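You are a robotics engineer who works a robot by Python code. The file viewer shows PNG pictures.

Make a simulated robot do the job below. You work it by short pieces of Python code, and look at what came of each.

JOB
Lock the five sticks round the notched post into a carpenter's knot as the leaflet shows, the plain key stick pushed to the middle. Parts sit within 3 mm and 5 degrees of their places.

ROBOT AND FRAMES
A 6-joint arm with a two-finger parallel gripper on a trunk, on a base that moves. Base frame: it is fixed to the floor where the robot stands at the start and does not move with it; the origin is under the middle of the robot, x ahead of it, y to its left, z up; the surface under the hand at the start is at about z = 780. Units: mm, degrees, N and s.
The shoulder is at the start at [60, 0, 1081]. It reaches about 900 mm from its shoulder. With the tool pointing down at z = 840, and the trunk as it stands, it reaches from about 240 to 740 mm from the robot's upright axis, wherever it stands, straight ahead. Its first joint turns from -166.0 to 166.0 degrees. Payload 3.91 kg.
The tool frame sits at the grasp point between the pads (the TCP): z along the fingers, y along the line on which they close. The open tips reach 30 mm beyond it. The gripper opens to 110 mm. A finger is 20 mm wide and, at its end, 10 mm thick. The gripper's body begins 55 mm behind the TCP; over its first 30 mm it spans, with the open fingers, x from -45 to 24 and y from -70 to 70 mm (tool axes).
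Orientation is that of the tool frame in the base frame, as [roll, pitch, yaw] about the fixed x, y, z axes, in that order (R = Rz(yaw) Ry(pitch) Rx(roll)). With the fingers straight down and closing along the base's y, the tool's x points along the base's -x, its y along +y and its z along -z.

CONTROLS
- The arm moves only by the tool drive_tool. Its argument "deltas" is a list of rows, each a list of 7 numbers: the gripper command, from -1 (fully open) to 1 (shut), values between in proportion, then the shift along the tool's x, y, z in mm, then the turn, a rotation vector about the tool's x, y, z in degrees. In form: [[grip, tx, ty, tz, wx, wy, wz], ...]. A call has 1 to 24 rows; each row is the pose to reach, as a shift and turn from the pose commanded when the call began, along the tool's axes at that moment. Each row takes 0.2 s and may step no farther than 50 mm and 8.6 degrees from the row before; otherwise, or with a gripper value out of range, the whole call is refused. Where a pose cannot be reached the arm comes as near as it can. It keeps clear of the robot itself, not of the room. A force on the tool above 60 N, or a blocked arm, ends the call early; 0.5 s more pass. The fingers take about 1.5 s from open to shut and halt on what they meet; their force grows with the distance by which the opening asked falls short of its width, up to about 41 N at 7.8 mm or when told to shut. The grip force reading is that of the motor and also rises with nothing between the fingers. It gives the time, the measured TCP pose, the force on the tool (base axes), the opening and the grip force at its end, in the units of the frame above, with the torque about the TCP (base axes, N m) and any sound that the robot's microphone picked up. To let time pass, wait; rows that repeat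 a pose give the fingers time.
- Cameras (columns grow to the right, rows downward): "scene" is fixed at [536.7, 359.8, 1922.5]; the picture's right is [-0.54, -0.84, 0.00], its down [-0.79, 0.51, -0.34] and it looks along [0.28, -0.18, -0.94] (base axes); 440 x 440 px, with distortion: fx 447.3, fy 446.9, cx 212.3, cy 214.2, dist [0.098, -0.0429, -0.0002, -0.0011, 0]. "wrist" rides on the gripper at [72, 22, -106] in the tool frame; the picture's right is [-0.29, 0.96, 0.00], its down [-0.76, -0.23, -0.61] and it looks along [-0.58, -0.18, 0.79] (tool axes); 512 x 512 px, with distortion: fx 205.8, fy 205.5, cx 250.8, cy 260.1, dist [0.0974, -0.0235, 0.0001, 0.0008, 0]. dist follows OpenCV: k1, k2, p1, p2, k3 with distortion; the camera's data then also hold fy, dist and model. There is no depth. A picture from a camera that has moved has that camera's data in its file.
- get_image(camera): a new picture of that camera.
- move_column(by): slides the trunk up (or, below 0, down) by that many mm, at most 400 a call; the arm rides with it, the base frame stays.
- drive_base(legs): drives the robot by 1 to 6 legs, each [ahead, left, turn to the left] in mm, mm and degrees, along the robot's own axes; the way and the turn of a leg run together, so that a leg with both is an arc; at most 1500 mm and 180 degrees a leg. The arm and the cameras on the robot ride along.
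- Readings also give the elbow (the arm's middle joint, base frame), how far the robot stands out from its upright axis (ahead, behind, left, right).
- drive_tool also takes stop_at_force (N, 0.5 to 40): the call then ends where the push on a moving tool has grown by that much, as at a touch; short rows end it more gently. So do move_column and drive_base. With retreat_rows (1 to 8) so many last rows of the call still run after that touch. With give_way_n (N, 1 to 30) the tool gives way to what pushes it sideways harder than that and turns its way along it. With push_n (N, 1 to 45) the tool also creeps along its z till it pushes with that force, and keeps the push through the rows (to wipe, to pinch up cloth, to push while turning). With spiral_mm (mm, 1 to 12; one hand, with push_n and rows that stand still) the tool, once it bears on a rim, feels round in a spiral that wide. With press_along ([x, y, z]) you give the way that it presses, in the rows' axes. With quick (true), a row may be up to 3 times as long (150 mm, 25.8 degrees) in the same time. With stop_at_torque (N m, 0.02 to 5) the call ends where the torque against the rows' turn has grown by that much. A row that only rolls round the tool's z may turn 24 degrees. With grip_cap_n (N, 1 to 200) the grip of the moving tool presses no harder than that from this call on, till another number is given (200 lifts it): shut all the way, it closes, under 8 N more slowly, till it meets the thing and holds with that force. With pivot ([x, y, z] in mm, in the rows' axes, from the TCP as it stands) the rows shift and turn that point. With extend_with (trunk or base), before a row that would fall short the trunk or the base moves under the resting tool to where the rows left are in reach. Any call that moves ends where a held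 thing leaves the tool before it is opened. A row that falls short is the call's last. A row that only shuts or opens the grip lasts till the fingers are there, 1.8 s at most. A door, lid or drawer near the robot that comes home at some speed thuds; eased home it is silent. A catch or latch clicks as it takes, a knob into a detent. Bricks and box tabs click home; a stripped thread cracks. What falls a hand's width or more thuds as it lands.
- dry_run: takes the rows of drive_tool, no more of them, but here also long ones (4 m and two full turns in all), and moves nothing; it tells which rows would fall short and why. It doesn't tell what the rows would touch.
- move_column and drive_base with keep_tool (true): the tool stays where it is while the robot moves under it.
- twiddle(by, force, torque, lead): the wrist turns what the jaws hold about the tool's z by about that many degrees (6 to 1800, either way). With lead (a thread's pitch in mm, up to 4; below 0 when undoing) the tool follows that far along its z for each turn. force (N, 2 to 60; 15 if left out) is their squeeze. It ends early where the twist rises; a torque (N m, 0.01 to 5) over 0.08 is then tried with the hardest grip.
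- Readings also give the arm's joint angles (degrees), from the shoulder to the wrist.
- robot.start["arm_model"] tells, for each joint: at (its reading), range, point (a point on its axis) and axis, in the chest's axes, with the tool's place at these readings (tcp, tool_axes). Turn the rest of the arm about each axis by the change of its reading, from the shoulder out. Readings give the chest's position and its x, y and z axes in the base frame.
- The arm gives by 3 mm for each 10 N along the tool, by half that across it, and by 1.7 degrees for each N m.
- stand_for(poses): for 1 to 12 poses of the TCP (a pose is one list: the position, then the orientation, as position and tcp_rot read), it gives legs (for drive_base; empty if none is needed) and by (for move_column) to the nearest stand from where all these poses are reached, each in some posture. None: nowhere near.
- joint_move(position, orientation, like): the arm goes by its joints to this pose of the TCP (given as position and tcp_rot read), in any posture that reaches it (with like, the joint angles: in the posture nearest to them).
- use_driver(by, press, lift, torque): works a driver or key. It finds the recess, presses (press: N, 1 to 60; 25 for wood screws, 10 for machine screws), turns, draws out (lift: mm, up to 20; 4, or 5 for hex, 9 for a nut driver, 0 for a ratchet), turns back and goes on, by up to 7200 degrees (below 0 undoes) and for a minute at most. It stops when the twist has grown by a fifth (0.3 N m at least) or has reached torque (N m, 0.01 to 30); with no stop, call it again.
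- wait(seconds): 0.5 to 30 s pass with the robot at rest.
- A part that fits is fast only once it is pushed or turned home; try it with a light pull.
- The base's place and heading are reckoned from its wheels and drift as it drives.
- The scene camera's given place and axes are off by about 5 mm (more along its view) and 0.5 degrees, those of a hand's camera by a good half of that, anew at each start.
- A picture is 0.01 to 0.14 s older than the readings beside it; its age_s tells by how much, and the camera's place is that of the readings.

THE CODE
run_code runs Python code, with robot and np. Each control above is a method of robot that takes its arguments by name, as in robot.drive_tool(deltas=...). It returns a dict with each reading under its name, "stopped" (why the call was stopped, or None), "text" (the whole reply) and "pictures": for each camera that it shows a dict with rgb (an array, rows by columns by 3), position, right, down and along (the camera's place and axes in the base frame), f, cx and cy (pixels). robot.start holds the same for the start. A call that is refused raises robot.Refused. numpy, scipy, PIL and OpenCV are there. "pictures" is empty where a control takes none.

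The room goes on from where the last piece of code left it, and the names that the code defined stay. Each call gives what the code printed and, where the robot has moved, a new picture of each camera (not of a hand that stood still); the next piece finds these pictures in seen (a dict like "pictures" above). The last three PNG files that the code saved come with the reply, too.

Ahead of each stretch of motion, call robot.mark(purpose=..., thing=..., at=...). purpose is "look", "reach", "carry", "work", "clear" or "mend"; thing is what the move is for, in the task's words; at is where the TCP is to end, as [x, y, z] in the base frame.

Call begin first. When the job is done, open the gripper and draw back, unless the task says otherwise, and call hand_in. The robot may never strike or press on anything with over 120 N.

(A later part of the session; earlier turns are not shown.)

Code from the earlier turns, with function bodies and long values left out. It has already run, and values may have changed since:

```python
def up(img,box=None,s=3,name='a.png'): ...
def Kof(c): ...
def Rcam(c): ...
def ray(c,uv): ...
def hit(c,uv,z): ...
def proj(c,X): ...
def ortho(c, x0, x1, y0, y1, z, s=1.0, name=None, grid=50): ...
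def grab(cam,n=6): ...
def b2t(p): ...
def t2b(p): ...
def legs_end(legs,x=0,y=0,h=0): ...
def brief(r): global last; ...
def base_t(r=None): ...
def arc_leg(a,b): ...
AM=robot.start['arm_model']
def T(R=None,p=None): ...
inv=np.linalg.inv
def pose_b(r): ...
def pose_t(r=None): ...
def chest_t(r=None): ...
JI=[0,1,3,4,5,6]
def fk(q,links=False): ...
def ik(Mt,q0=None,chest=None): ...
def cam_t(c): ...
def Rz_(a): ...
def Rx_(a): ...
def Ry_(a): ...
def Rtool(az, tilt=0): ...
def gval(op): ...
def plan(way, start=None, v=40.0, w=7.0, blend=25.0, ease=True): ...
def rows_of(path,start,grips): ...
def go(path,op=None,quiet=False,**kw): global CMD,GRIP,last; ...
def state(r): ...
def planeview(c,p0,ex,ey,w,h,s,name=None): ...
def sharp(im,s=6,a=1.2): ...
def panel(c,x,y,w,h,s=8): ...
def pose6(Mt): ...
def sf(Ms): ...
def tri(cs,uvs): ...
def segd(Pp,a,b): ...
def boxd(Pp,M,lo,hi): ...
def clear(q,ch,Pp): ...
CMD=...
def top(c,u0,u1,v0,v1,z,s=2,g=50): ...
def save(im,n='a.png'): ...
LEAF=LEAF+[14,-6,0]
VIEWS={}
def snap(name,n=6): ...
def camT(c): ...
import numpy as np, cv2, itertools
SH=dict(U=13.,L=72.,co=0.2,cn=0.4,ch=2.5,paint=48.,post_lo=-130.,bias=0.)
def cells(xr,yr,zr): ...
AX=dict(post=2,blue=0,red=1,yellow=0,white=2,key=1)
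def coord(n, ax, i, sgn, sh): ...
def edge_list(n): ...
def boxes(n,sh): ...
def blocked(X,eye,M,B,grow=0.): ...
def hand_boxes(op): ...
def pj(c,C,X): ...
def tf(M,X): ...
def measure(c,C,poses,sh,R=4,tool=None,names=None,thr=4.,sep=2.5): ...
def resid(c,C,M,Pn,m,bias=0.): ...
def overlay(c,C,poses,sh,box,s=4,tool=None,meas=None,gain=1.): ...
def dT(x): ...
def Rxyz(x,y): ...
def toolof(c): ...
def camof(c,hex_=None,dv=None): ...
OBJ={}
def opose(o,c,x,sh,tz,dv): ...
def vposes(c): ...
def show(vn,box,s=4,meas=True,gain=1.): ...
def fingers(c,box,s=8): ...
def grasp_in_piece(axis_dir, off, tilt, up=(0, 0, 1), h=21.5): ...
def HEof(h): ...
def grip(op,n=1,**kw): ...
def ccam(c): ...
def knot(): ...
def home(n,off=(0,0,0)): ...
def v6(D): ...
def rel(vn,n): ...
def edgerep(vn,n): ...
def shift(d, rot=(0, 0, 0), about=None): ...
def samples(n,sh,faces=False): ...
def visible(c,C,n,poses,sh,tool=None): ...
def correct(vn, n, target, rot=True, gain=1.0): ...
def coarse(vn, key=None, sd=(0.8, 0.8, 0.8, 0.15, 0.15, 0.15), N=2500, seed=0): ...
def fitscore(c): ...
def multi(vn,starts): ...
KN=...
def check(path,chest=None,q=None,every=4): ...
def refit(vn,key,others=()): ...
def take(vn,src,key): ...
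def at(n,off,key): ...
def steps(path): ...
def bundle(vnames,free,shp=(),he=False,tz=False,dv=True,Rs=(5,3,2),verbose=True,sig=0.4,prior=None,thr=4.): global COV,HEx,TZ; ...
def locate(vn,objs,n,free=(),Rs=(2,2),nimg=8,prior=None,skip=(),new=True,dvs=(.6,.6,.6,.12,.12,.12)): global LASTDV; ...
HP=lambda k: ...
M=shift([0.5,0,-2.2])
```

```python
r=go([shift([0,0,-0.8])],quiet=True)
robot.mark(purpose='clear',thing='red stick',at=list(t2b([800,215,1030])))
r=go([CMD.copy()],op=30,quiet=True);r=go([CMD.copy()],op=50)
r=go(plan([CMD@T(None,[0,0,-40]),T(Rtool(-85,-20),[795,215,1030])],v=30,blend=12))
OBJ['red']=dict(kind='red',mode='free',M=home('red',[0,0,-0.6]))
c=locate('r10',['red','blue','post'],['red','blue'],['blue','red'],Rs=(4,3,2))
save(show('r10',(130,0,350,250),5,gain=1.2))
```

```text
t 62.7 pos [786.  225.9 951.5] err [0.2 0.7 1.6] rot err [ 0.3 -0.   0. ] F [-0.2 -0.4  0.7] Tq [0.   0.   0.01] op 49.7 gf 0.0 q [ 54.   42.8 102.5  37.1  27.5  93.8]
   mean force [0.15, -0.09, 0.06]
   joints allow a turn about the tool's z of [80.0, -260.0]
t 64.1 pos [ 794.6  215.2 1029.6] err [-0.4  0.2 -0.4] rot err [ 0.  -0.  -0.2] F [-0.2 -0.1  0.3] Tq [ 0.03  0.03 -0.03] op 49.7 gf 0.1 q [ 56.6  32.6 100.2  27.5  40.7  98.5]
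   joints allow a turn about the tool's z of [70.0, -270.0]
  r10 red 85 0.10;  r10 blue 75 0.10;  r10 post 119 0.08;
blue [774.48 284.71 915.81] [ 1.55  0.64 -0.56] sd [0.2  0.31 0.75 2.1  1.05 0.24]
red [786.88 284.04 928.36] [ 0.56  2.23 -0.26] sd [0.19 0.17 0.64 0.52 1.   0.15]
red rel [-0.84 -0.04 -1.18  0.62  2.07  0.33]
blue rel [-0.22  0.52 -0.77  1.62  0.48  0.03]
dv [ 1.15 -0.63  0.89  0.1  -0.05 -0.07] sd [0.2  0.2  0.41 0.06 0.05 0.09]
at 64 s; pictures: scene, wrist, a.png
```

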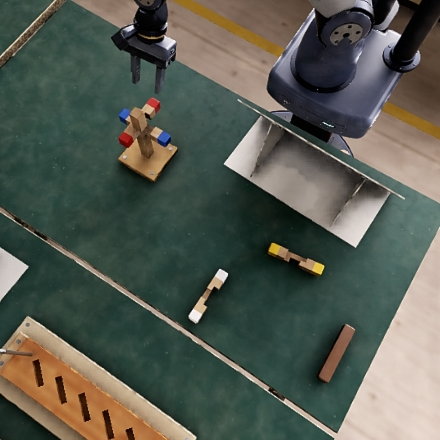

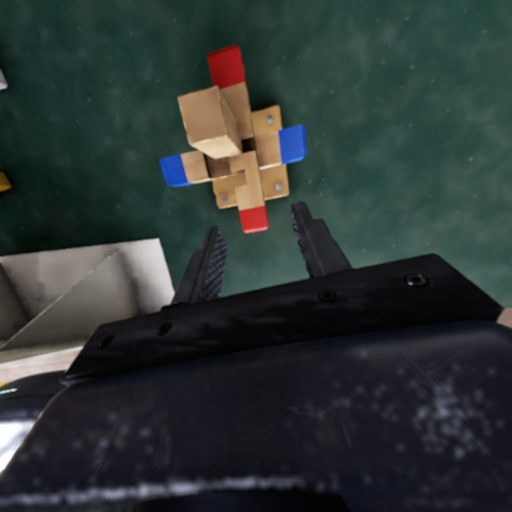

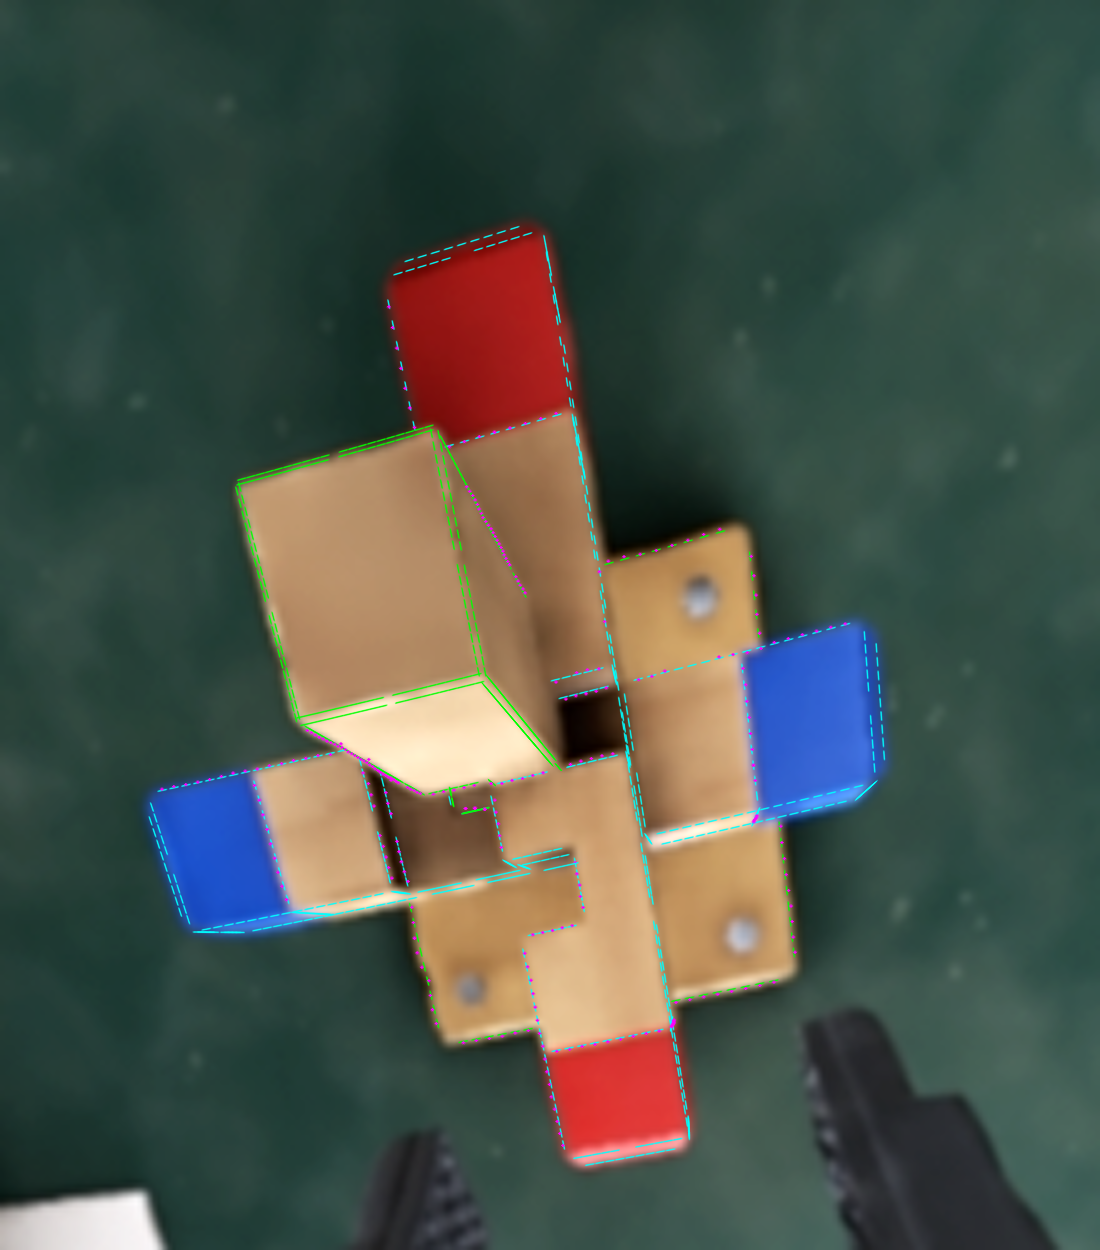

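```python
print('leaflet back right corner',hit(ccam(VIEWS['r10']),[(159,238)],783),'was [576.5,210.5]; LEAF corners',LEAF[[0,29,-30,-1]])
OBJ['yel0']['M'][2,3]=792
Gy1=T(Rxyz([-1,0,0],[0,1,0])@Rtool(180,35),[-66,0,-22.5])
Gy2=grasp_in_piece([-1,0,0],61,-25,h=23)
Mg=OBJ['yel0']['M']@Gy1;print(Mg)
Mpre=T(Mg[:3,:3],Mg[:3,3]+[0,0,34])
p1=plan([T(Rtool(-95,-18),[770,240,1080]),T(Rtool(-125,-5),[640,380,1075]),T(Rtool(-165,28),[380,375,920]),Mpre],v=45,w=8)
print(steps(p1));q=check(p1)
Yst=T(Ry_(-90)@Rxyz([-1,0,0],[0,1,0]),[470,390,779+72])
print('stand');q=check(plan([T(Mg[:3,:3],Mg[:3,3]+[0,0,30]),T(None,[0,0,35])@Yst@Gy1,Yst@Gy1],start=Mg),q=q)
print('swing');q=check(plan([Yst@Gy2],start=Yst@Gy1),q=q)
print('place');q=check(plan([T(None,[0,0,40])@Yst@Gy2,home('yellow',[-40,30,100])@Gy2,home('yellow',[0,-20,100])@Gy2,home('yellow',[0,-20,25])@Gy2,home('yellow')@Gy2],start=Yst@Gy2),q=q)
```

```text
leaflet back right corner [[585.96 205.34 783.  ]] was [576.5,210.5]; LEAF corners [[ 149.     33.    780.  ]
 [ 583.55   13.27  780.  ]
 [ 156.14  190.34 1052.79]
 [ 590.7   170.6  1052.79]]
[[  0.81   0.12  -0.57 346.67]
 [  0.1   -0.99  -0.07 354.1 ]
 [ -0.57   0.    -0.82 814.5 ]
 [  0.     0.     0.     1.  ]]
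(16, np.float64(43.8), np.float64(7.49))
0 [ 787.  223. 1045.] [ 54.  30. 100.  25.  41. 106.] leaflet hand 128 knot hand 25  
4 [ 685.  332. 1077.] [ 28.  30.  92.   2.  49. 175.] leaflet hand 150 knot hand 46  [6]
5 [ 655.  364. 1075.] [ 22.  33.  86.  -1.  54. 189.] leaflet hand 164 knot hand 66  [6]
6 [ 621.  379. 1064.] [ 18.  36.  83.  -0.  57. 200.] leaflet hand 152 knot hand 89  [6]
7 [ 583.  379. 1041.] [ 15.  39.  84.   3.  58. 207.] leaflet hand 132 knot hand 92  [6]
8 [ 546.  378. 1019.] [ 12.  41.  85.   7.  58. 213.] leaflet hand 125 knot hand 116  [6]
9 [508. 377. 996.] [  9.  44.  85.  12.  58. 218.] leaflet hand 121 knot hand 150  [6]
10 [470. 377. 974.] [  7.  47.  85.  18.  57. 223.] leaflet hand 121 knot hand 147  [6]
11 [433. 376. 951.] [  4.  51.  85.  24.  55. 227.] leaflet hand 123 knot hand 158  [6]
12 [395. 375. 929.] [  1.  54.  85.  31.  53. 229.] leaflet hand 126 knot hand 170  [6]
13 [369. 368. 897.] [ -0.  59.  86.  40.  50. 227.] leaflet hand 124 knot hand 176  [6]
14 [354. 359. 865.] [ -1.  63.  88.  49.  47. 222.] leaflet fore 115 knot hand 186  [6]
15 [347. 354. 848.] [ -1.  65.  88.  53.  45. 219.] leaflet fore 105 knot hand 190  [6]
stand
0 [347. 354. 830.] [ -1.  68.  87.  55.  44. 217.] leaflet fore 100 knot hand 190  [6]
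1 [350. 355. 847.] [ -2.  65.  88.  50.  43. 222.] leaflet fore 106 knot hand 190  [6]
2 [357. 358. 856.] [ -3.  62.  89.  42.  39. 231.] leaflet fore 112 knot hand 192  [6]
3 [365. 360. 864.] [ -5.  59.  89.  33.  37. 242.] leaflet fore 117 knot hand 195  [6]
4 [372. 363. 871.] [ -7.  58.  90.  22.  35. 254.] leaflet hand 119 knot hand 203  [6]
5 [379. 366. 879.] [ -9.  56.  89.  10.  36. 266.] leaflet hand 118 knot hand 212  [6]
6 [387. 368. 887.] [-11.  55.  89.  -1.  37. 277.] leaflet hand 118 knot hand 215  [6]
7 [394. 371. 895.] [-13.  55.  88. -11.  40. 287.] leaflet hand 119 knot hand 221  [6]
8 [401. 374. 903.] [-15.  55.  87. -19.  44. 296.] leaflet hand 121 knot hand 228  [6]
9 [409. 376. 910.] [-16.  55.  86. -26.  49. 303.] leaflet hand 123 knot hand 237  [6]
10 [416. 379. 918.] [-18.  56.  84. -32.  53. 308.] leaflet hand 125 knot hand 247  [6]
11 [423. 381. 926.] [-19.  57.  83. -37.  59. 313.] leaflet hand 127 knot hand 253  [6]
12 [430. 384. 934.] [-21.  58.  81. -42.  64. 316.] leaflet hand 129 knot hand 245  [6]
13 [438. 387. 942.] [-22.  60.  80. -46.  69. 319.] leaflet fore 128 knot hand 238  [6]
14 [445. 389. 947.] [-22.  62.  78. -50.  74. 322.] leaflet fore 124 knot hand 230  [6]
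15 [448. 390. 933.] [-22.  65.  77. -52.  75. 324.] leaflet fore 115 knot hand 227  [6]
16 [448. 390. 917.] [-22.  67.  76. -52.  74. 325.] leaflet fore 109 knot hand 226  [6]
swing
0 [449. 390. 917.] [-22.  66.  77. -51.  72. 324.] leaflet fore 113 knot hand 225  [6]
1 [451. 390. 917.] [-20.  63.  79. -48.  67. 321.] leaflet fore 121 knot hand 225  [6]
2 [453. 390. 916.] [-18.  60.  81. -44.  61. 317.] leaflet fore 129 knot hand 224  [6]
3 [456. 390. 916.] [-15.  58.  83. -39.  55. 313.] leaflet fore 137 knot hand 223  [6]
4 [459. 390. 916.] [-12.  56.  85. -34.  50. 306.] leaflet hand 137 knot hand 207  [6]
5 [461. 390. 915.] [ -9.  54.  86. -27.  46. 299.] leaflet hand 138 knot hand 190  [6]
6 [464. 390. 915.] [ -6.  53.  87. -18.  43. 290.] leaflet hand 138 knot hand 173  [6]
7 [466. 390. 915.] [ -3.  53.  87.  -8.  41. 279.] leaflet hand 137 knot hand 157  [6]
8 [469. 390. 915.] [  0.  52.  87.   2.  40. 268.] leaflet hand 137 knot hand 142  [6]
9 [472. 390. 914.] [  4.  53.  87.  13.  41. 256.] leaflet hand 138 knot hand 128  [6]
10 [474. 390. 914.] [  7.  54.  86.  22.  44. 246.] leaflet hand 139 knot hand 116  [6]
11 [477. 390. 914.] [ 10.  55.  85.  30.  48. 238.] leaflet hand 140 knot hand 101  [6]
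12 [479. 390. 914.] [ 13.  57.  84.  37.  52. 231.] leaflet hand 141 knot hand 84  [6]
13 [482. 390. 913.] [ 16.  59.  82.  42.  58. 225.] leaflet fore 140 knot hand 70  [6]
14 [485. 390. 913.] [ 18.  62.  80.  46.  63. 221.] leaflet fore 134 knot hand 63  [6]
15 [487. 390. 913.] [ 20.  65.  78.  50.  69. 217.] leaflet fore 127 knot hand 62  [6]
16 [490. 390. 912.] [ 22.  68.  76.  53.  75. 215.] leaflet fore 120 knot hand 55  [6]
17 [492. 390. 912.] [ 24.  71.  73.  55.  80. 213.] leaflet fore 114 knot fore 56  [6]
18 [493. 390. 912.] [ 24.  72.  72.  56.  83. 212.] leaflet fore 111 knot fore 46  [6]
place
0 [493. 390. 928.] [ 24.  70.  73.  56.  83. 213.] leaflet fore 117 knot hand 55  [6]
1 [497. 388. 952.] [ 24.  66.  75.  55.  83. 215.] leaflet fore 128 knot hand 55  [6]
2 [510. 383. 963.] [ 25.  62.  77.  50.  79. 217.] leaflet hand 136 knot hand 36  [6]
3 [524. 377. 971.] [ 25.  58.  80.  46.  75. 220.] leaflet hand 130 knot hand 37  [6]
4 [538. 372. 980.] [ 25.  54.  81.  41.  71. 223.] leaflet hand 124 knot hand 42  [6]
5 [552. 366. 989.] [ 25.  50.  83.  35.  68. 226.] leaflet hand 119 knot hand 47  [6]
6 [565. 360. 997.] [ 24.  47.  85.  29.  65. 229.] leaflet hand 114 knot hand 64  [6]
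7 [ 579.  355. 1006.] [ 23.  44.  86.  23.  62. 233.] leaflet hand 109 knot hand 73  [6]
8 [ 593.  349. 1015.] [ 23.  41.  88.  17.  59. 238.] leaflet hand 105 knot hand 82  [6]
9 [ 607.  343. 1023.] [ 22.  38.  89.  10.  56. 243.] leaflet hand 102 knot hand 97  [6]
10 [ 621.  338. 1032.] [ 21.  36.  91.   2.  54. 248.] leaflet hand 98 knot hand 87  [6]
11 [ 635.  332. 1041.] [ 20.  34.  92.  -6.  52. 254.] leaflet hand 95 knot hand 79  [6]
12 [ 648.  326. 1049.] [ 19.  33.  94. -15.  51. 261.] leaflet hand 91 knot hand 77  [6]
13 [ 662.  320. 1058.] [ 18.  31.  95. -24.  50. 268.] leaflet hand 88 knot hand 80  [6]
14 [ 678.  309. 1065.] [ 18.  30.  98. -31.  49. 272.] leaflet hand 81 knot hand 74  [6]
15 [ 701.  282. 1065.] [ 22.  28. 101. -33.  46. 270.] leaflet hand 73 knot hand 57  [6]
16 [ 713.  266. 1046.] [ 25.  29. 104. -35.  42. 271.] leaflet hand 66 knot hand 34  [6]
17 [ 714.  266. 1008.] [ 25.  34. 105. -40.  37. 277.] leaflet hand 52 knot hand 21  [6]
18 [714. 275. 979.] [ 24.  39. 104. -43.  34. 282.] leaflet hand 46 knot hand 0  [6]
19 [714. 285. 966.] [ 24.  42. 102. -44.  34. 284.] leaflet hand 50 knot hand 0  [6]
at 64 s; pictures: none, as the robot has not moved
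```

```python
def check(path,chest=None,q=None,every=100):
    ch=chest_t() if chest is None else chest
    Q=[];l=[];kn=[];E=[]
    for i,M in enumerate(path):
        q,e=ik(M,q,ch);Q.append(q[JI]);E.append(e)
        c=clear(q,ch,LEAF);k=min(c,key=c.get);c2=clear(q,ch,KN);k2=min(c2,key=c2.get)
        l.append((round(c[k]),k,i));kn.append((round(c2[k2]),k2,i))
        if i%every==every-1: print(i,M[:3,3].round(),q[JI].round(),l[-1],kn[-1])
    Q=np.array(Q);rg=np.array(AM['range'])[JI]
    global SAFE
    SAFE=bool((Q.min(0)>rg[:,0]+2).all() and (Q.max(0)<rg[:,1]-2).all() and max(E)<.5 and min(l)[0]>25)
    print('rows',len(path),'qmin',Q.min(0).round(),'qmax',Q.max(0).round(),'end',Q[-1].round(),'leaflet',min(l),'knot',min(kn),'err %.1f'%max(E),'OK' if SAFE else 'NOT OK')
    return q
Yst=T(Ry_(-90)@Rxyz([-1,0,0],[0,1,0]),[410,375,779+72])
p1=plan([T(Rtool(-65,-18),[780,235,1080]),T(Rtool(20,-5),[650,370,1085]),T(Rtool(110,10),[500,390,1030]),T(Rtool(178,30),[370,365,915]),Mpre],v=45,w=14)
print(steps(p1));q=check(p1,every=3);ok=SAFE
q=check(plan([T(Mg[:3,:3],Mg[:3,3]+[0,0,30]),T(None,[0,0,35])@Yst@Gy1,Yst@Gy1],start=Mg),q=q);ok&=SAFE
q=check(plan([Yst@Gy2],start=Yst@Gy1),q=q);ok&=SAFE
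if ok:
    robot.mark(purpose='reach',thing='yellow stick',at=list(t2b(Mg[:3,3])))
    r=go(p1,quick=True)
    ok=refit('y1','yel0');save(show('y1',(100,50,380,310),4))
```

```text
(23, np.float64(36.3), np.float64(13.46))
2 [ 764.  251. 1081.] [50. 30. 92. 20. 57. 84.] (120, 'hand', 2) (48, 'hand', 2)
5 [ 703.  315. 1083.] [36. 33. 85. 12. 64. 64.] (114, 'hand', 5) (74, 'hand', 5)
8 [ 641.  371. 1082.] [22. 37. 78.  4. 67. 41.] (149, 'hand', 8) (97, 'hand', 8)
11 [ 575.  380. 1057.] [14. 35. 87.  3. 55.  9.] (134, 'hand', 11) (107, 'hand', 11)
14 [ 508.  389. 1033.] [  6.  35.  92.   6.  44. -26.] (101, 'hand', 14) (170, 'hand', 14)
17 [435. 377. 972.] [  4.  42.  97.  32.  37. -83.] (82, 'hand', 17) (173, 'hand', 17)
20 [365. 362. 899.] [   0.   56.   92.   49.   43. -130.] (111, 'hand', 20) (181, 'hand', 20)
rows 23 qmin [  -1.   30.   78.    3.   37. -141.] qmax [56. 65. 98. 53. 68. 96.] end [  -1.   65.   88.   53.   45. -141.] leaflet (81, 'hand', 16) knot (25, 'hand', 0) err 0.0 OK
rows 17 qmin [ -29.   55.   73.  -47.   35. -143.] qmax [ -1.  68.  90.  55.  80. -34.] end [-29.  68.  73. -47.  79. -34.] leaflet (94, 'fore', 16) knot (190, 'hand', 0) err 0.0 OK
rows 19 qmin [ -29.   51.   74.  -46.   38. -151.] qmax [ 18.  70.  90.  62.  77. -35.] end [  18.   70.   80.   62.   77. -151.] leaflet (98, 'fore', 0) knot (72, 'fore', 18) err 0.0 OK
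t 69.2 pos [346.7 356.9 849.1] err [-0.   2.8  0.6] rot err [ 0.34 -0.06 -0.27] F [-0.4  0.1  0.5] Tq [ 0.01 -0.   -0.02] op 49.7 gf 0.1 q [  -0.8   65.    88.1   53.6   45.1 -141.2]
   joints allow a turn about the tool's z of [310.0, -30.0]
  y1 yel0 188 0.12;
yel0 [277.7  343.56 792.34] [-180.      0.   -173.14] sd [0.25 0.05 0.05]
{} HE [-4.19 -3.47  3.85  0.28  0.05  0.24] TZ 779.54 sd [0.17] cost 14.0
moved [-3.45 -2.56  0.34] ok True
at 69 s; pictures: scene, wrist, a.png
```

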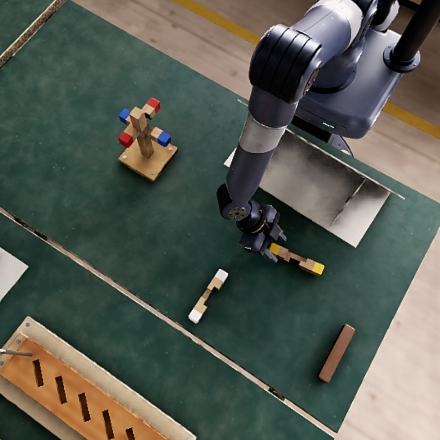

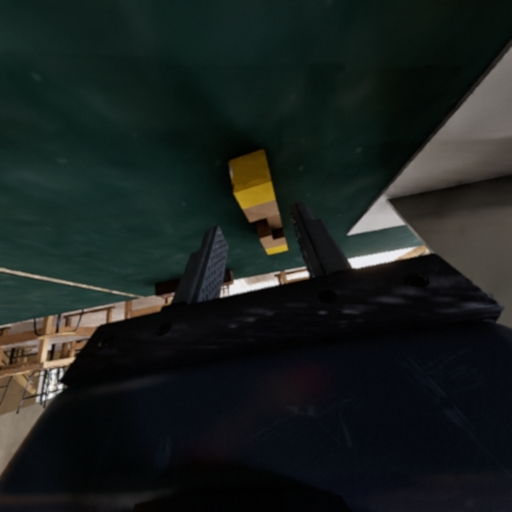

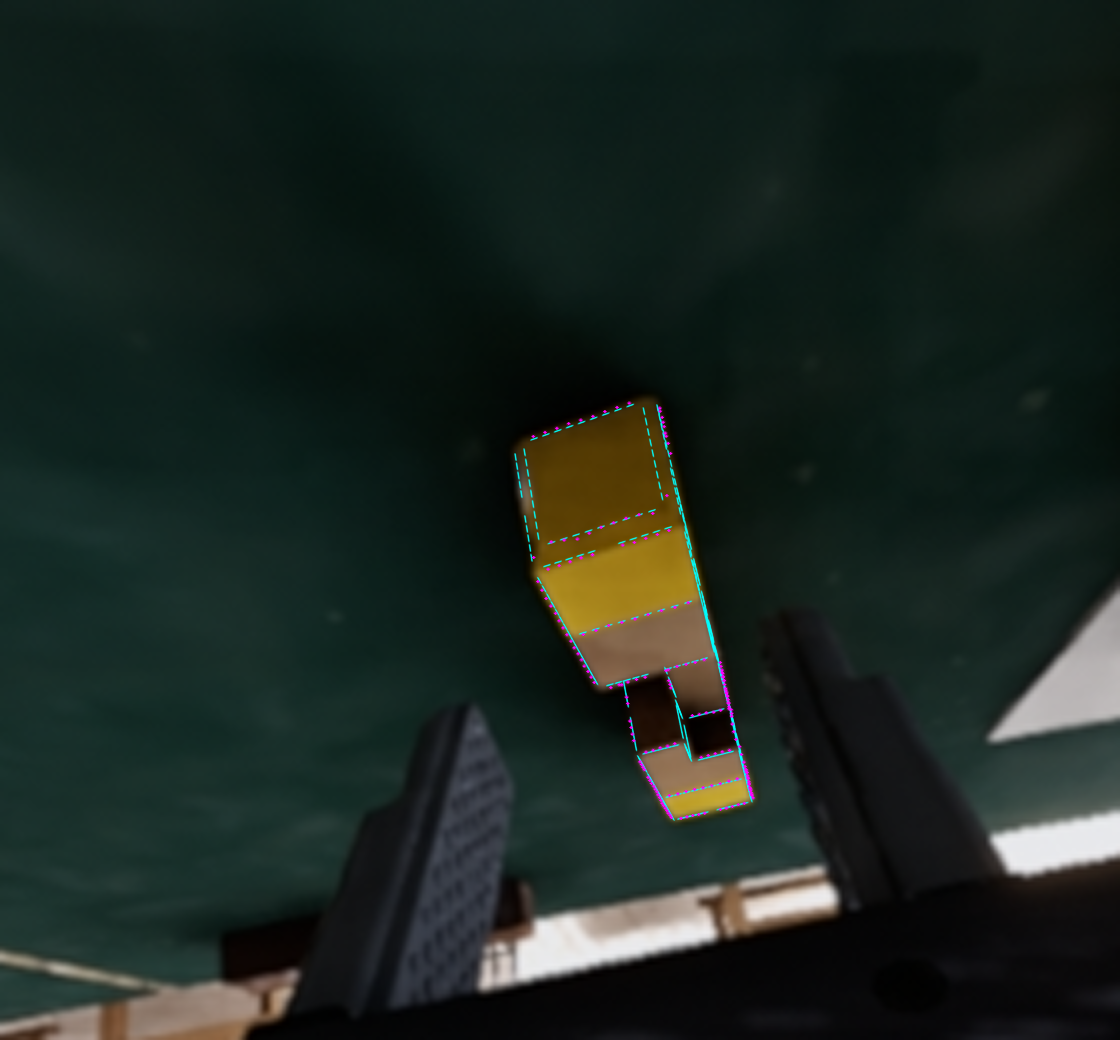

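```python
Mg=CMD@inv(toolof(VIEWS['y1']))@OBJ['yel0']['M']@Gy1
r=go(plan([Mg],v=10),stop_at_force=6)
ok=refit('y2','yel0');e=v6(inv(toolof(VIEWS['y2']))@OBJ['yel0']['M']@Gy1);print(e)
if np.abs(e[:3]).max()<3 and not r['stopped']:
    ok=take('y3','yel0','yelH1');print(v6(OBJ['yelH1']['M']@Gy1));save(show('y3',(170,130,340,310),5,gain=1.6))
    if ok:
        G=inv(OBJ['yelH1']['M']);G[:3,:3]=Gy1[:3,:3]
        p=plan([T(None,[0,0,25])@CMD,T(None,[0,0,28])@Yst@G,T(None,[0,0,6])@Yst@G]);check(p)
        cor=np.array(list(itertools.product((-72,72),(-13,13),(-13,13))),float)
        print([round(tf(M@inv(G),cor)[:,2].min()) for M in p])
        if SAFE:
            robot.mark(purpose='carry',thing='yellow stick',at=list(t2b((Yst@G)[:3,3])))
            r=go(p)
```

```text
t 71.2 pos [346.1 353.2 812.8] err [ 1.6  3.6 -0.4] rot err [0.34 0.29 0.24] F [ 0.2 -0.2  0.2] Tq [0.03 0.03 0.02] op 49.7 gf 0.1 q [  -0.9   70.2   86.    55.9   44.  -144.7]
   joints allow a turn about the tool's z of [310.0, -20.0]
  y2 yel0 103 0.11;
yel0 [276.69 344.15 791.69] [ 180.      0.   -173.09] sd [0.78 0.12 0.11]
{} HE [-4.19 -3.47  3.85  0.28  0.05  0.24] TZ 778.89 sd [0.3] cost 9.7
moved [-1.02  0.59 -0.65] ok True
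[-1.04 -0.22  1.23  0.37  0.46  0.31]
t 72.6 pos [346.2 352.9 813.1] err [ 1.7  3.3 -0.1] rot err [0.12 0.07 0.22] F [-0.8 -0.3  0.2] Tq [-0.   -0.05 -0.02] op 25.0 gf 40.9 q [  -1.    70.1   86.1   55.7   43.9 -144.5]
   mean force [0.0, -0.04, -0.05]
   joints allow a turn about the tool's z of [310.0, -20.0]
  y3 yelH1 82 0.19;
yelH1 [-40.62  -0.34  56.35] [   0.04  -35.59 -179.57] sd [1.07 0.26 0.36 0.71 0.19 0.15]
[-0.04 -0.05 -0.36 -0.04  0.59  0.45]
rows 16 qmin [ -29.   55.   74.  -47.   34. -143.] qmax [ -1.  68.  91.  55.  79. -34.] end [-29.  67.  74. -47.  79. -34.] leaflet (97, 'fore', 15) knot (192, 'hand', 0) err 0.0 OK
[793, 798, 791, 784, 778, 773, 770, 769, 769, 771, 775, 781, 789, 799, 798, 785]
t 76.2 pos [387.5 376.4 922.6] err [-0.3  1.4 -0.2] rot err [ 0.63 -0.    0.3 ] F [-0.7 -0.3 -0.5] Tq [ 0.01  0.03 -0.01] op 25.0 gf 41.2 q [-29.1  66.7  74.2 -47.4  78.4 -33.8]
   joints allow a turn about the tool's z of [200.0, -130.0]
at 76 s; pictures: scene, wrist, a.png
```

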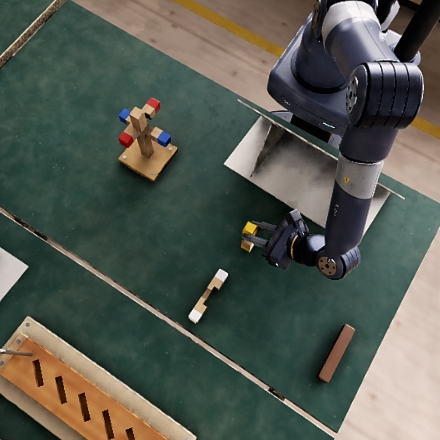

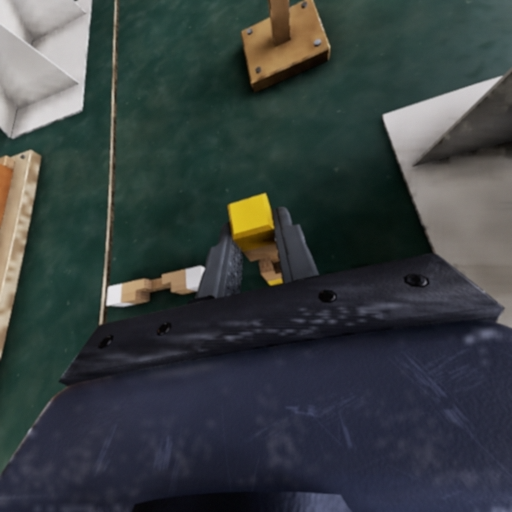

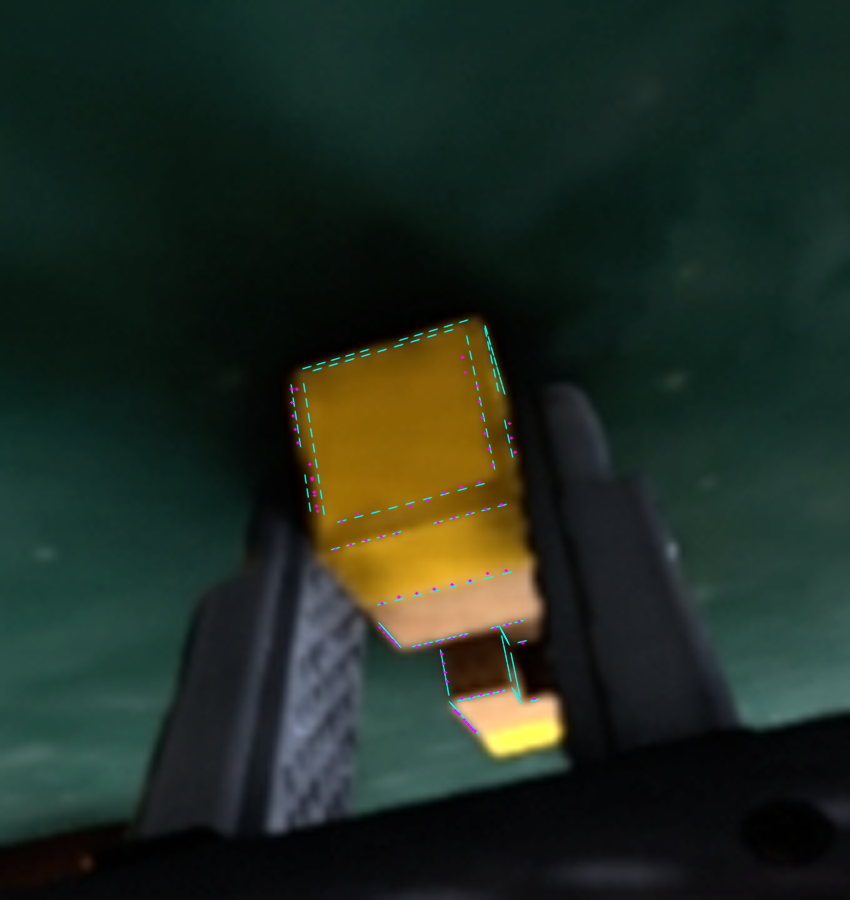

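```python
c=snap('y4',10);c['objs']=['yelH1'];M0=OBJ['yelH1']['M'].copy();res=[]
def hand_boxes(op):
    h=op/2
    return np.array([([-11,h+.6,-60],[11,h+12,31]),([-11,-h-12,-60],[11,-h-.6,31]),([-12,h+1,-60],[12,h+20,10]),([-12,-h-20,-60],[12,-h-1,10]),([-45,-80,-90],[26,80,-53])])
for a in (-9,-6,-3,0,3,6,9):
    OBJ['yelH1']['M']=M0@T(None,[-52,0,-2])@T(Ry_(a))@T(None,[52,0,2])
    bundle(['y4'],['yelH1'],dv=False,verbose=False);res.append((fitscore(c),OBJ['yelH1']['M'].copy()));print(a,round(res[-1][0]),v6(inv(M0)@res[-1][1]))
OBJ['yelH1']['M']=max(res,key=lambda x:x[0])[1];bundle(['y4'],['yelH1'],dv=False,Rs=(2,2))
print(v6(inv(Yst)@toolof(c)@OBJ['yelH1']['M']))
save(show('y4',(190,170,330,310),8,gain=1.2))
```

```text
-9 29 [ 0.61  3.46  6.31 -1.68 -6.31  3.01]
-6 37 [ 1.4   4.13  5.21 -2.1  -5.21  3.52]
-3 36 [ 1.32  3.12  4.19 -0.76 -1.95  2.53]
0 47 [-0.71 -0.43 -3.    0.07  2.73 -0.3 ]
3 44 [-0.95 -0.39 -3.01 -0.34  2.64 -0.28]
6 46 [-0.59 -0.37 -2.93 -0.2   2.71 -0.25]
9 36 [ 2.22 -0.2  -9.92 -0.99 12.09 -0.03]
  y4 yelH1 82 0.16;
yelH1 [-41.83   0.07  53.52] [   0.2   -32.86 -179.91] sd [0.91 0.23 0.32 0.54 0.18 0.14]
[-7.25  1.   -4.   -0.08  2.13  0.7 ]
at 76 s; pictures: a.png
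```

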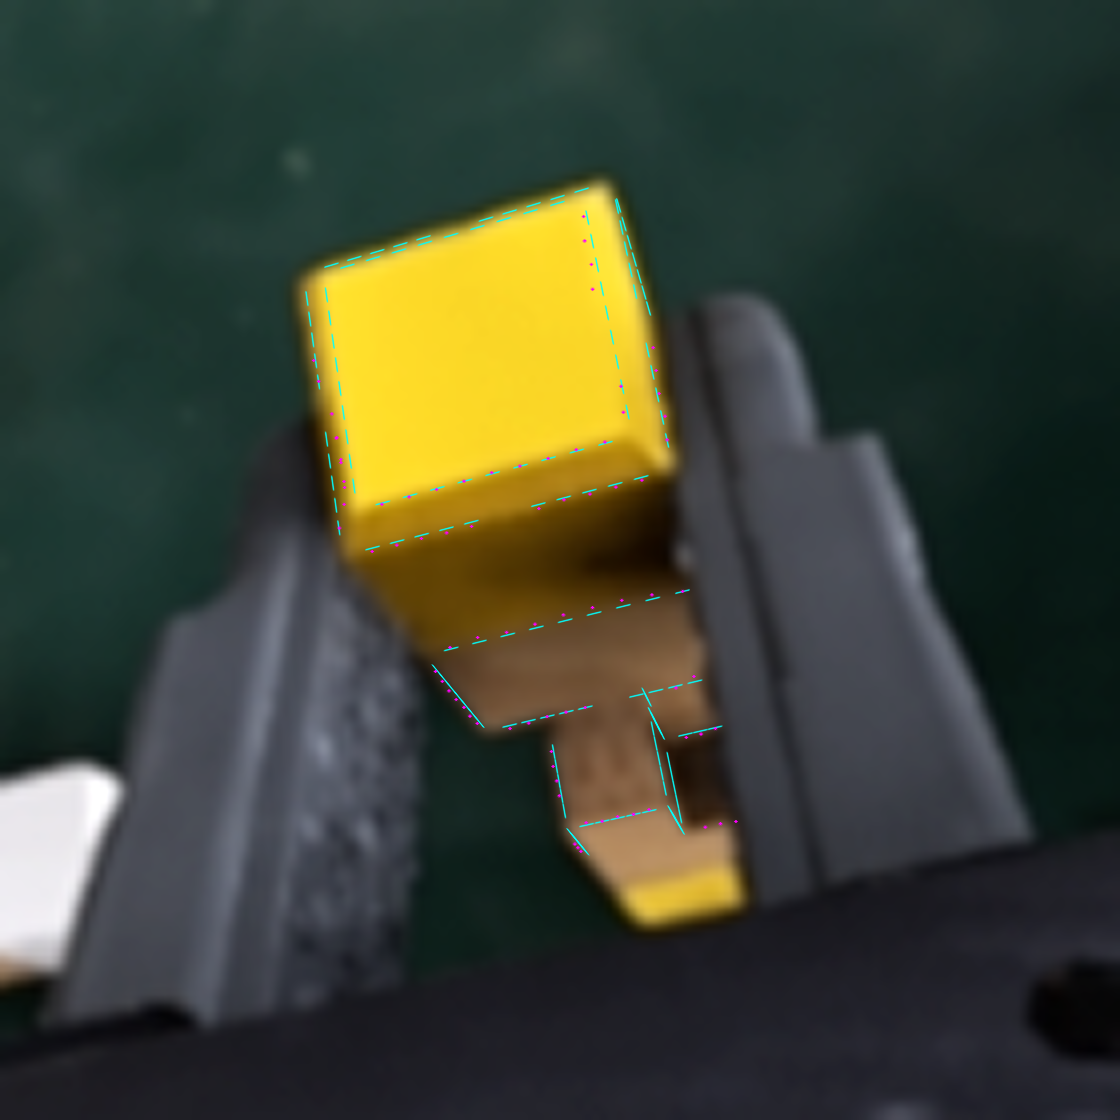

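```python
def hand_boxes(op):
    h=op/2
    return np.array([([-11,h+.6,-60],[11,h+12,31]),([-11,-h-12,-60],[11,-h-.6,31]),([-12,h+1,-60],[12,h+20,10]),([-12,-h-20,-60],[12,-h-1,10]),([-45,-80,-90],[24,80,-55])])
def corners(n):
    e=np.full(3,13.);e[AX[n]]=72;return np.array(list(itertools.product(*[(-x,x) for x in e])))
def lowest(path,key): return min(tf(M@OBJ[key]['M'],corners(OBJ[key]['kind']))[:,2].min() for M in path)
c=VIEWS['y4'];cur=toolof(c)@OBJ['yelH1']['M']
piv=tf(cur,np.array([[-52.,0,0]]))[0]
goal=T(Yst[:3,:3],[piv[0],piv[1],779+72+4])
M1=CMD@inv(toolof(c))@goal@inv(OBJ['yelH1']['M'])
r=go(plan([M1,T(None,[0,0,-8])@M1],v=2,w=1.2,blend=0,ease=False),stop_at_force=2.5)
c=snap('y5');c['objs']=['yelH1'];bundle(['y5'],['yelH1'],dv=False,Rs=(3,2));print(v6(inv(Yst)@toolof(c)@OBJ['yelH1']['M']))
```

```text
STOPPED stopped in row 7: the force on the tool changed by as much as was asked; the commanded pose now lies on the row's line, as far along as the tool got
t 78.0 pos [387.7 376.8 916. ] err [0. 0. 0.] rot err [0. 0. 0.] F [ 0.6 -0.7 -0.1] Tq [-0.    0.02  0.  ] op 25.0 gf 41.4 q [-29.4  68.9  72.3 -47.7  80.5 -33.9]
   joints allow a turn about the tool's z of [200.0, -130.0]
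   stopped in row 7 the force on the tool changed by as much as was asked; the commanded pose now lies on the row's line, as far along as the tool got
  y5 yelH1 104 0.13;
yelH1 [-41.53   0.09  53.15] [   0.08  -32.9  -179.92] sd [0.83 0.17 0.3  0.54 0.15 0.09]
[-1.22  0.44 -1.85  0.19 -0.02 -0.29]
at 78 s; pictures: scene, wrist
```

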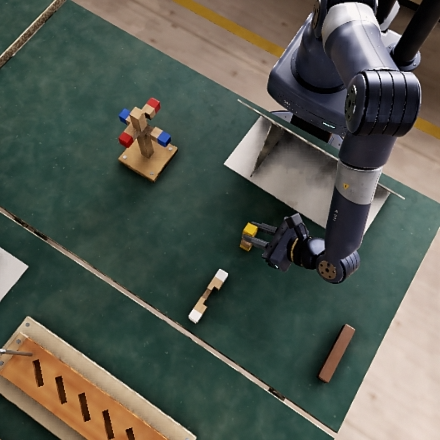

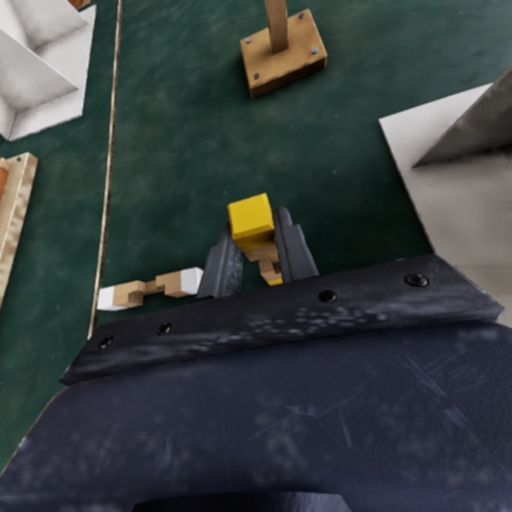

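```python
r=go([T(None,[0,0,-0.7])@CMD],quiet=True)
OBJ['yelS']=dict(kind='yellow',mode='table',M=T(Yst[:3,:3],(toolof(VIEWS['y5'])@OBJ['yelH1']['M'])[:3,3]))
OBJ['yelS']['M'][2,3]=851.3
Mg=OBJ['yelS']['M']@Gy2
robot.mark(purpose='reach',thing='yellow stick',at=list(t2b(Mg[:3,3])))
r=go([CMD.copy()],op=30,quiet=True);r=go([CMD.copy()],op=56)
ok=refit('y6','yelS');save(show('y6',(170,150,350,310),4))
p=plan([Mg]);check(p)
if ok and SAFE:
    r=go(p);ok=refit('y7','yelS');save(show('y7',(120,0,380,290),4),'b.png')
    print(v6(inv(toolof(VIEWS['y7']))@OBJ['yelS']['M']@Gy2))
```

```text
t 80.0 pos [386.5 376.1 914.9] err [-1.2 -0.8 -0.4] rot err [-0.16 -0.3  -0.15] F [-0.6 -0.1 -0.4] Tq [-0.04  0.02 -0.03] op 56.2 gf 0.1 q [-29.5  69.2  72.1 -47.7  80.8 -33.9]
   mean force [-0.01, 0.11, 0.22]
   joints allow a turn about the tool's z of [200.0, -130.0]
  y6 yelS 110 0.12;
yelS [409.43 375.51 847.81] [-0.1 90.   0. ] sd [0.24 0.15 0.56]
{} HE [-4.19 -3.47  3.85  0.28  0.05  0.24] TZ 775.81 sd [0.54] cost 8.4
moved [ 1.28  0.08 -3.49] ok True
rows 19 qmin [ -29.   52.   74.  -47.   38. -151.] qmax [ 18.  70.  90.  62.  78. -35.] end [  18.   70.   80.   62.   77. -151.] leaflet (97, 'fore', 0) knot (74, 'fore', 18) err 0.0 OK
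t 84.4 pos [431.6 375.3 911.3] err [ 0.4 -0.2 -1. ] rot err [ 0.09 -0.4  -0.18] F [ 0.8  0.4 -0.7] Tq [-0.02  0.02  0.  ] op 56.2 gf 0.0 q [  18.2   69.3   80.8   62.    76.7 -151.1]
   joints allow a turn about the tool's z of [320.0, -20.0]
  y7 yelS 110 0.31;
yelS [410.62 373.7  849.48] [ 1.54 90.    0.  ] sd [0.38 0.09 0.38]
{} HE [-4.19 -3.47  3.85  0.28  0.05  0.24] TZ 777.48 sd [0.15] cost 18.6
moved [ 1.19 -1.82  1.67] ok False
[ 4.41  0.31  0.92  1.11 -0.25  0.76]
at 84 s; pictures: scene, wrist, a.png, b.png
```

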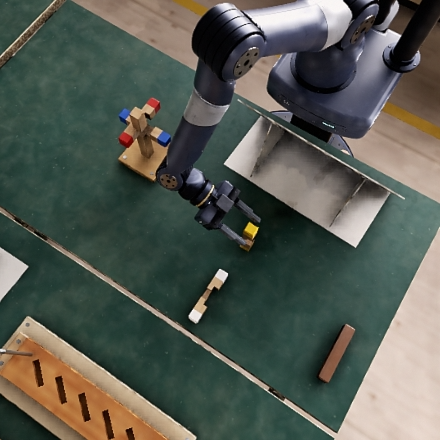

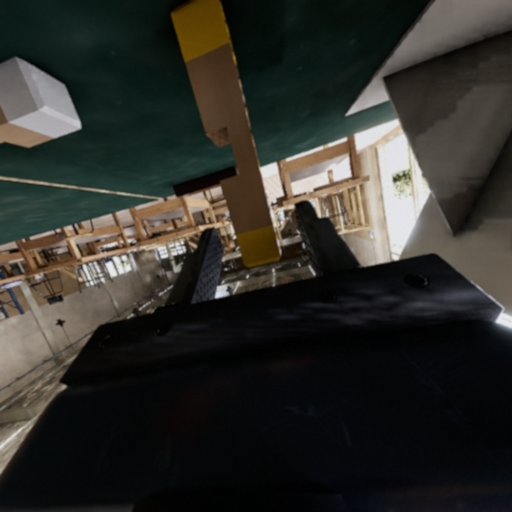

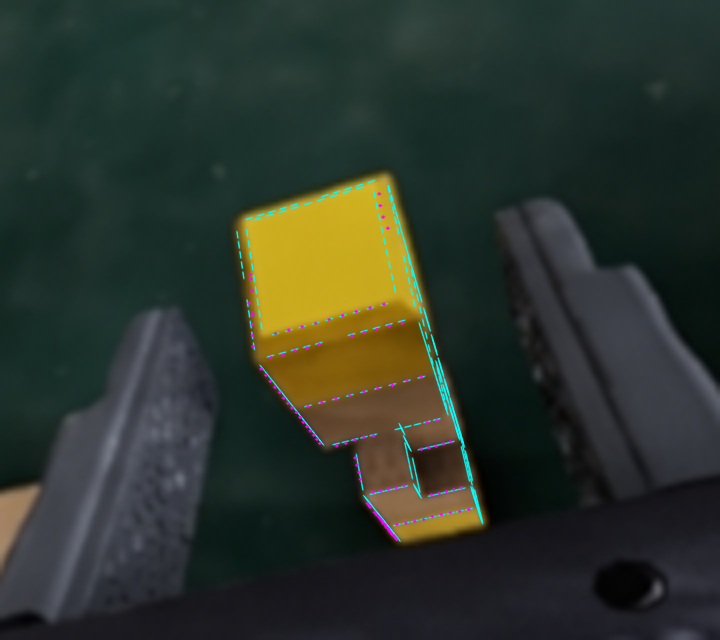

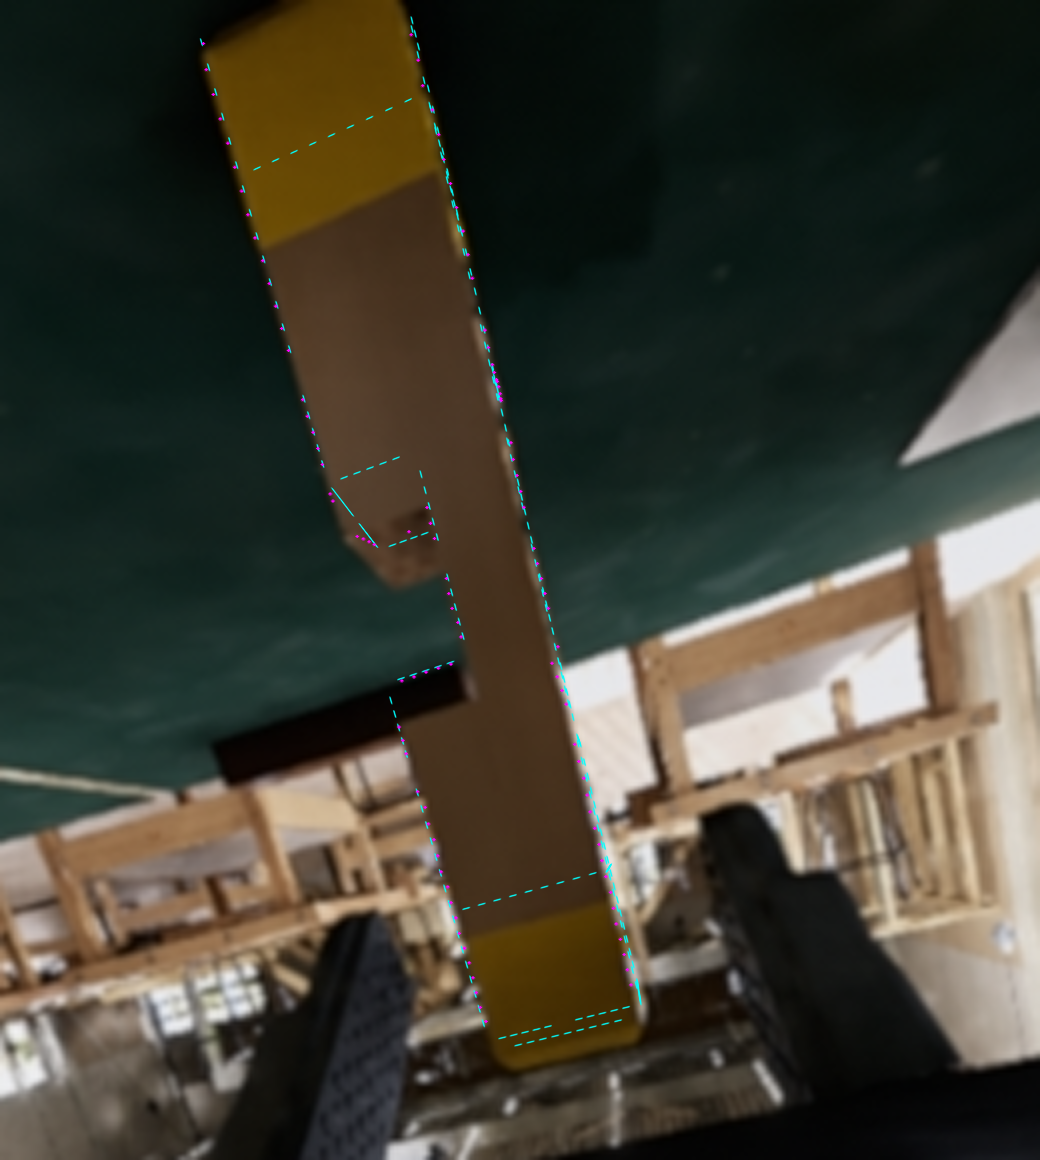

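```python
c=VIEWS['y7'];TZ=783.;OBJ['yelS']['M']=T(Yst[:3,:3],[410,374.5,855])
bundle(['y7'],['yelS'],tz=True,dv=False);print(v6(inv(toolof(c))@OBJ['yelS']['M']@Gy2),tf(inv(toolof(c))@OBJ['yelS']['M'],np.array([[-50.,0,0]])))
save(show('y7',(120,0,380,290),3,gain=1.5))
```

```text
y7 yelS 118 0.20;
yelS [406.87 374.29 854.63] [ 0.1 90.   0. ] sd [0.21 0.07 0.39]
{} HE [-4.19 -3.47  3.85  0.28  0.05  0.24] TZ 782.63 sd [0.1] cost 18.7
[-1.84 -0.86  2.11 -0.2  -0.26  0.14] [[-1.7  -0.77 27.61]]
at 84 s; pictures: a.png
```

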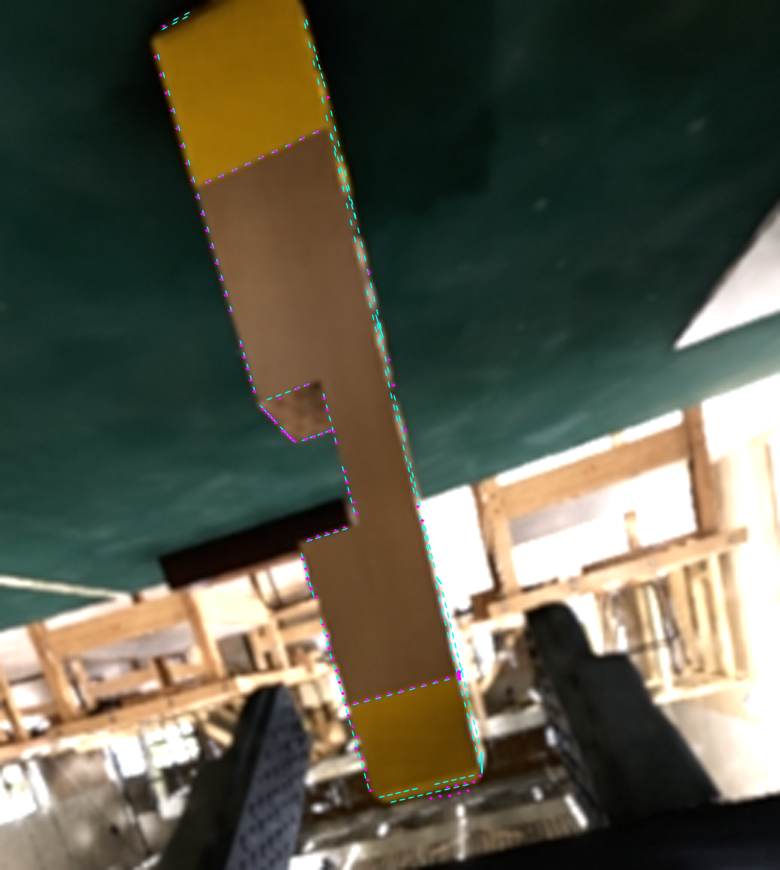

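```python
r=go([CMD@inv(toolof(VIEWS['y7']))@OBJ['yelS']['M']@Gy2],quiet=True)
ok=take('y8','yelS','yelH')
def surf(kinds):
    out=[]
    for n in kinds:
        Pn=samples(n,SH)[0];out.append(tf(home(n),Pn))
    return np.vstack(out)
def heldclear(path,key,Pp):
    e=corners(OBJ[key]['kind']);return [round(boxd(Pp,M@OBJ[key]['M'],e[0],e[-1])) for M in path]
KN=surf(['post','blue','red'])
p=plan([T(None,[0,0,35])@CMD,at('yellow',[-45,-10,95],'yelH'),at('yellow',[0,-30,85],'yelH'),at('yellow',[0,-30,30],'yelH')],w=7.5)
print(steps(p));check(p);print(lowest(p,'yelH'),heldclear(p,'yelH',KN),min(heldclear(p,'yelH',LEAF)))
```

```text
t 86.0 pos [429.9 376.4 912.6] err [ 1.4  0.  -0.5] rot err [-0.2  -0.05 -0.31] F [-0.4  0.4  1.5] Tq [-0.03  0.05 -0.03] op 25.0 gf 40.8 q [  18.1   69.5   80.5   62.2   77.2 -150.5]
   mean force [0.05, -0.02, 0.16]
   joints allow a turn about the tool's z of [320.0, -20.0]
  y8 yelH 99 0.09;
yelH [45.2  -0.71 47.68] [180.   -24.7   -0.35] sd [0.1  0.09 0.25 0.38 0.26 0.1 ]
(17, np.float64(32.7), np.float64(7.48))
rows 17 qmin [  18.   26.   82.  -42.   34. -150.] qmax [ 26.  67. 107.  62.  78. -81.] end [ 26.  34. 107. -42.  34. -81.] leaflet (44, 'hand', 16) knot (26, 'hand', 15) err 0.0 OK
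796.7890989438001 [294, 282, 248, 213, 173, 133, 94, 57, 25, 8, 24, 0, 6, 19, 16, 17, 17] 111
at 86 s; pictures: scene, wrist
```

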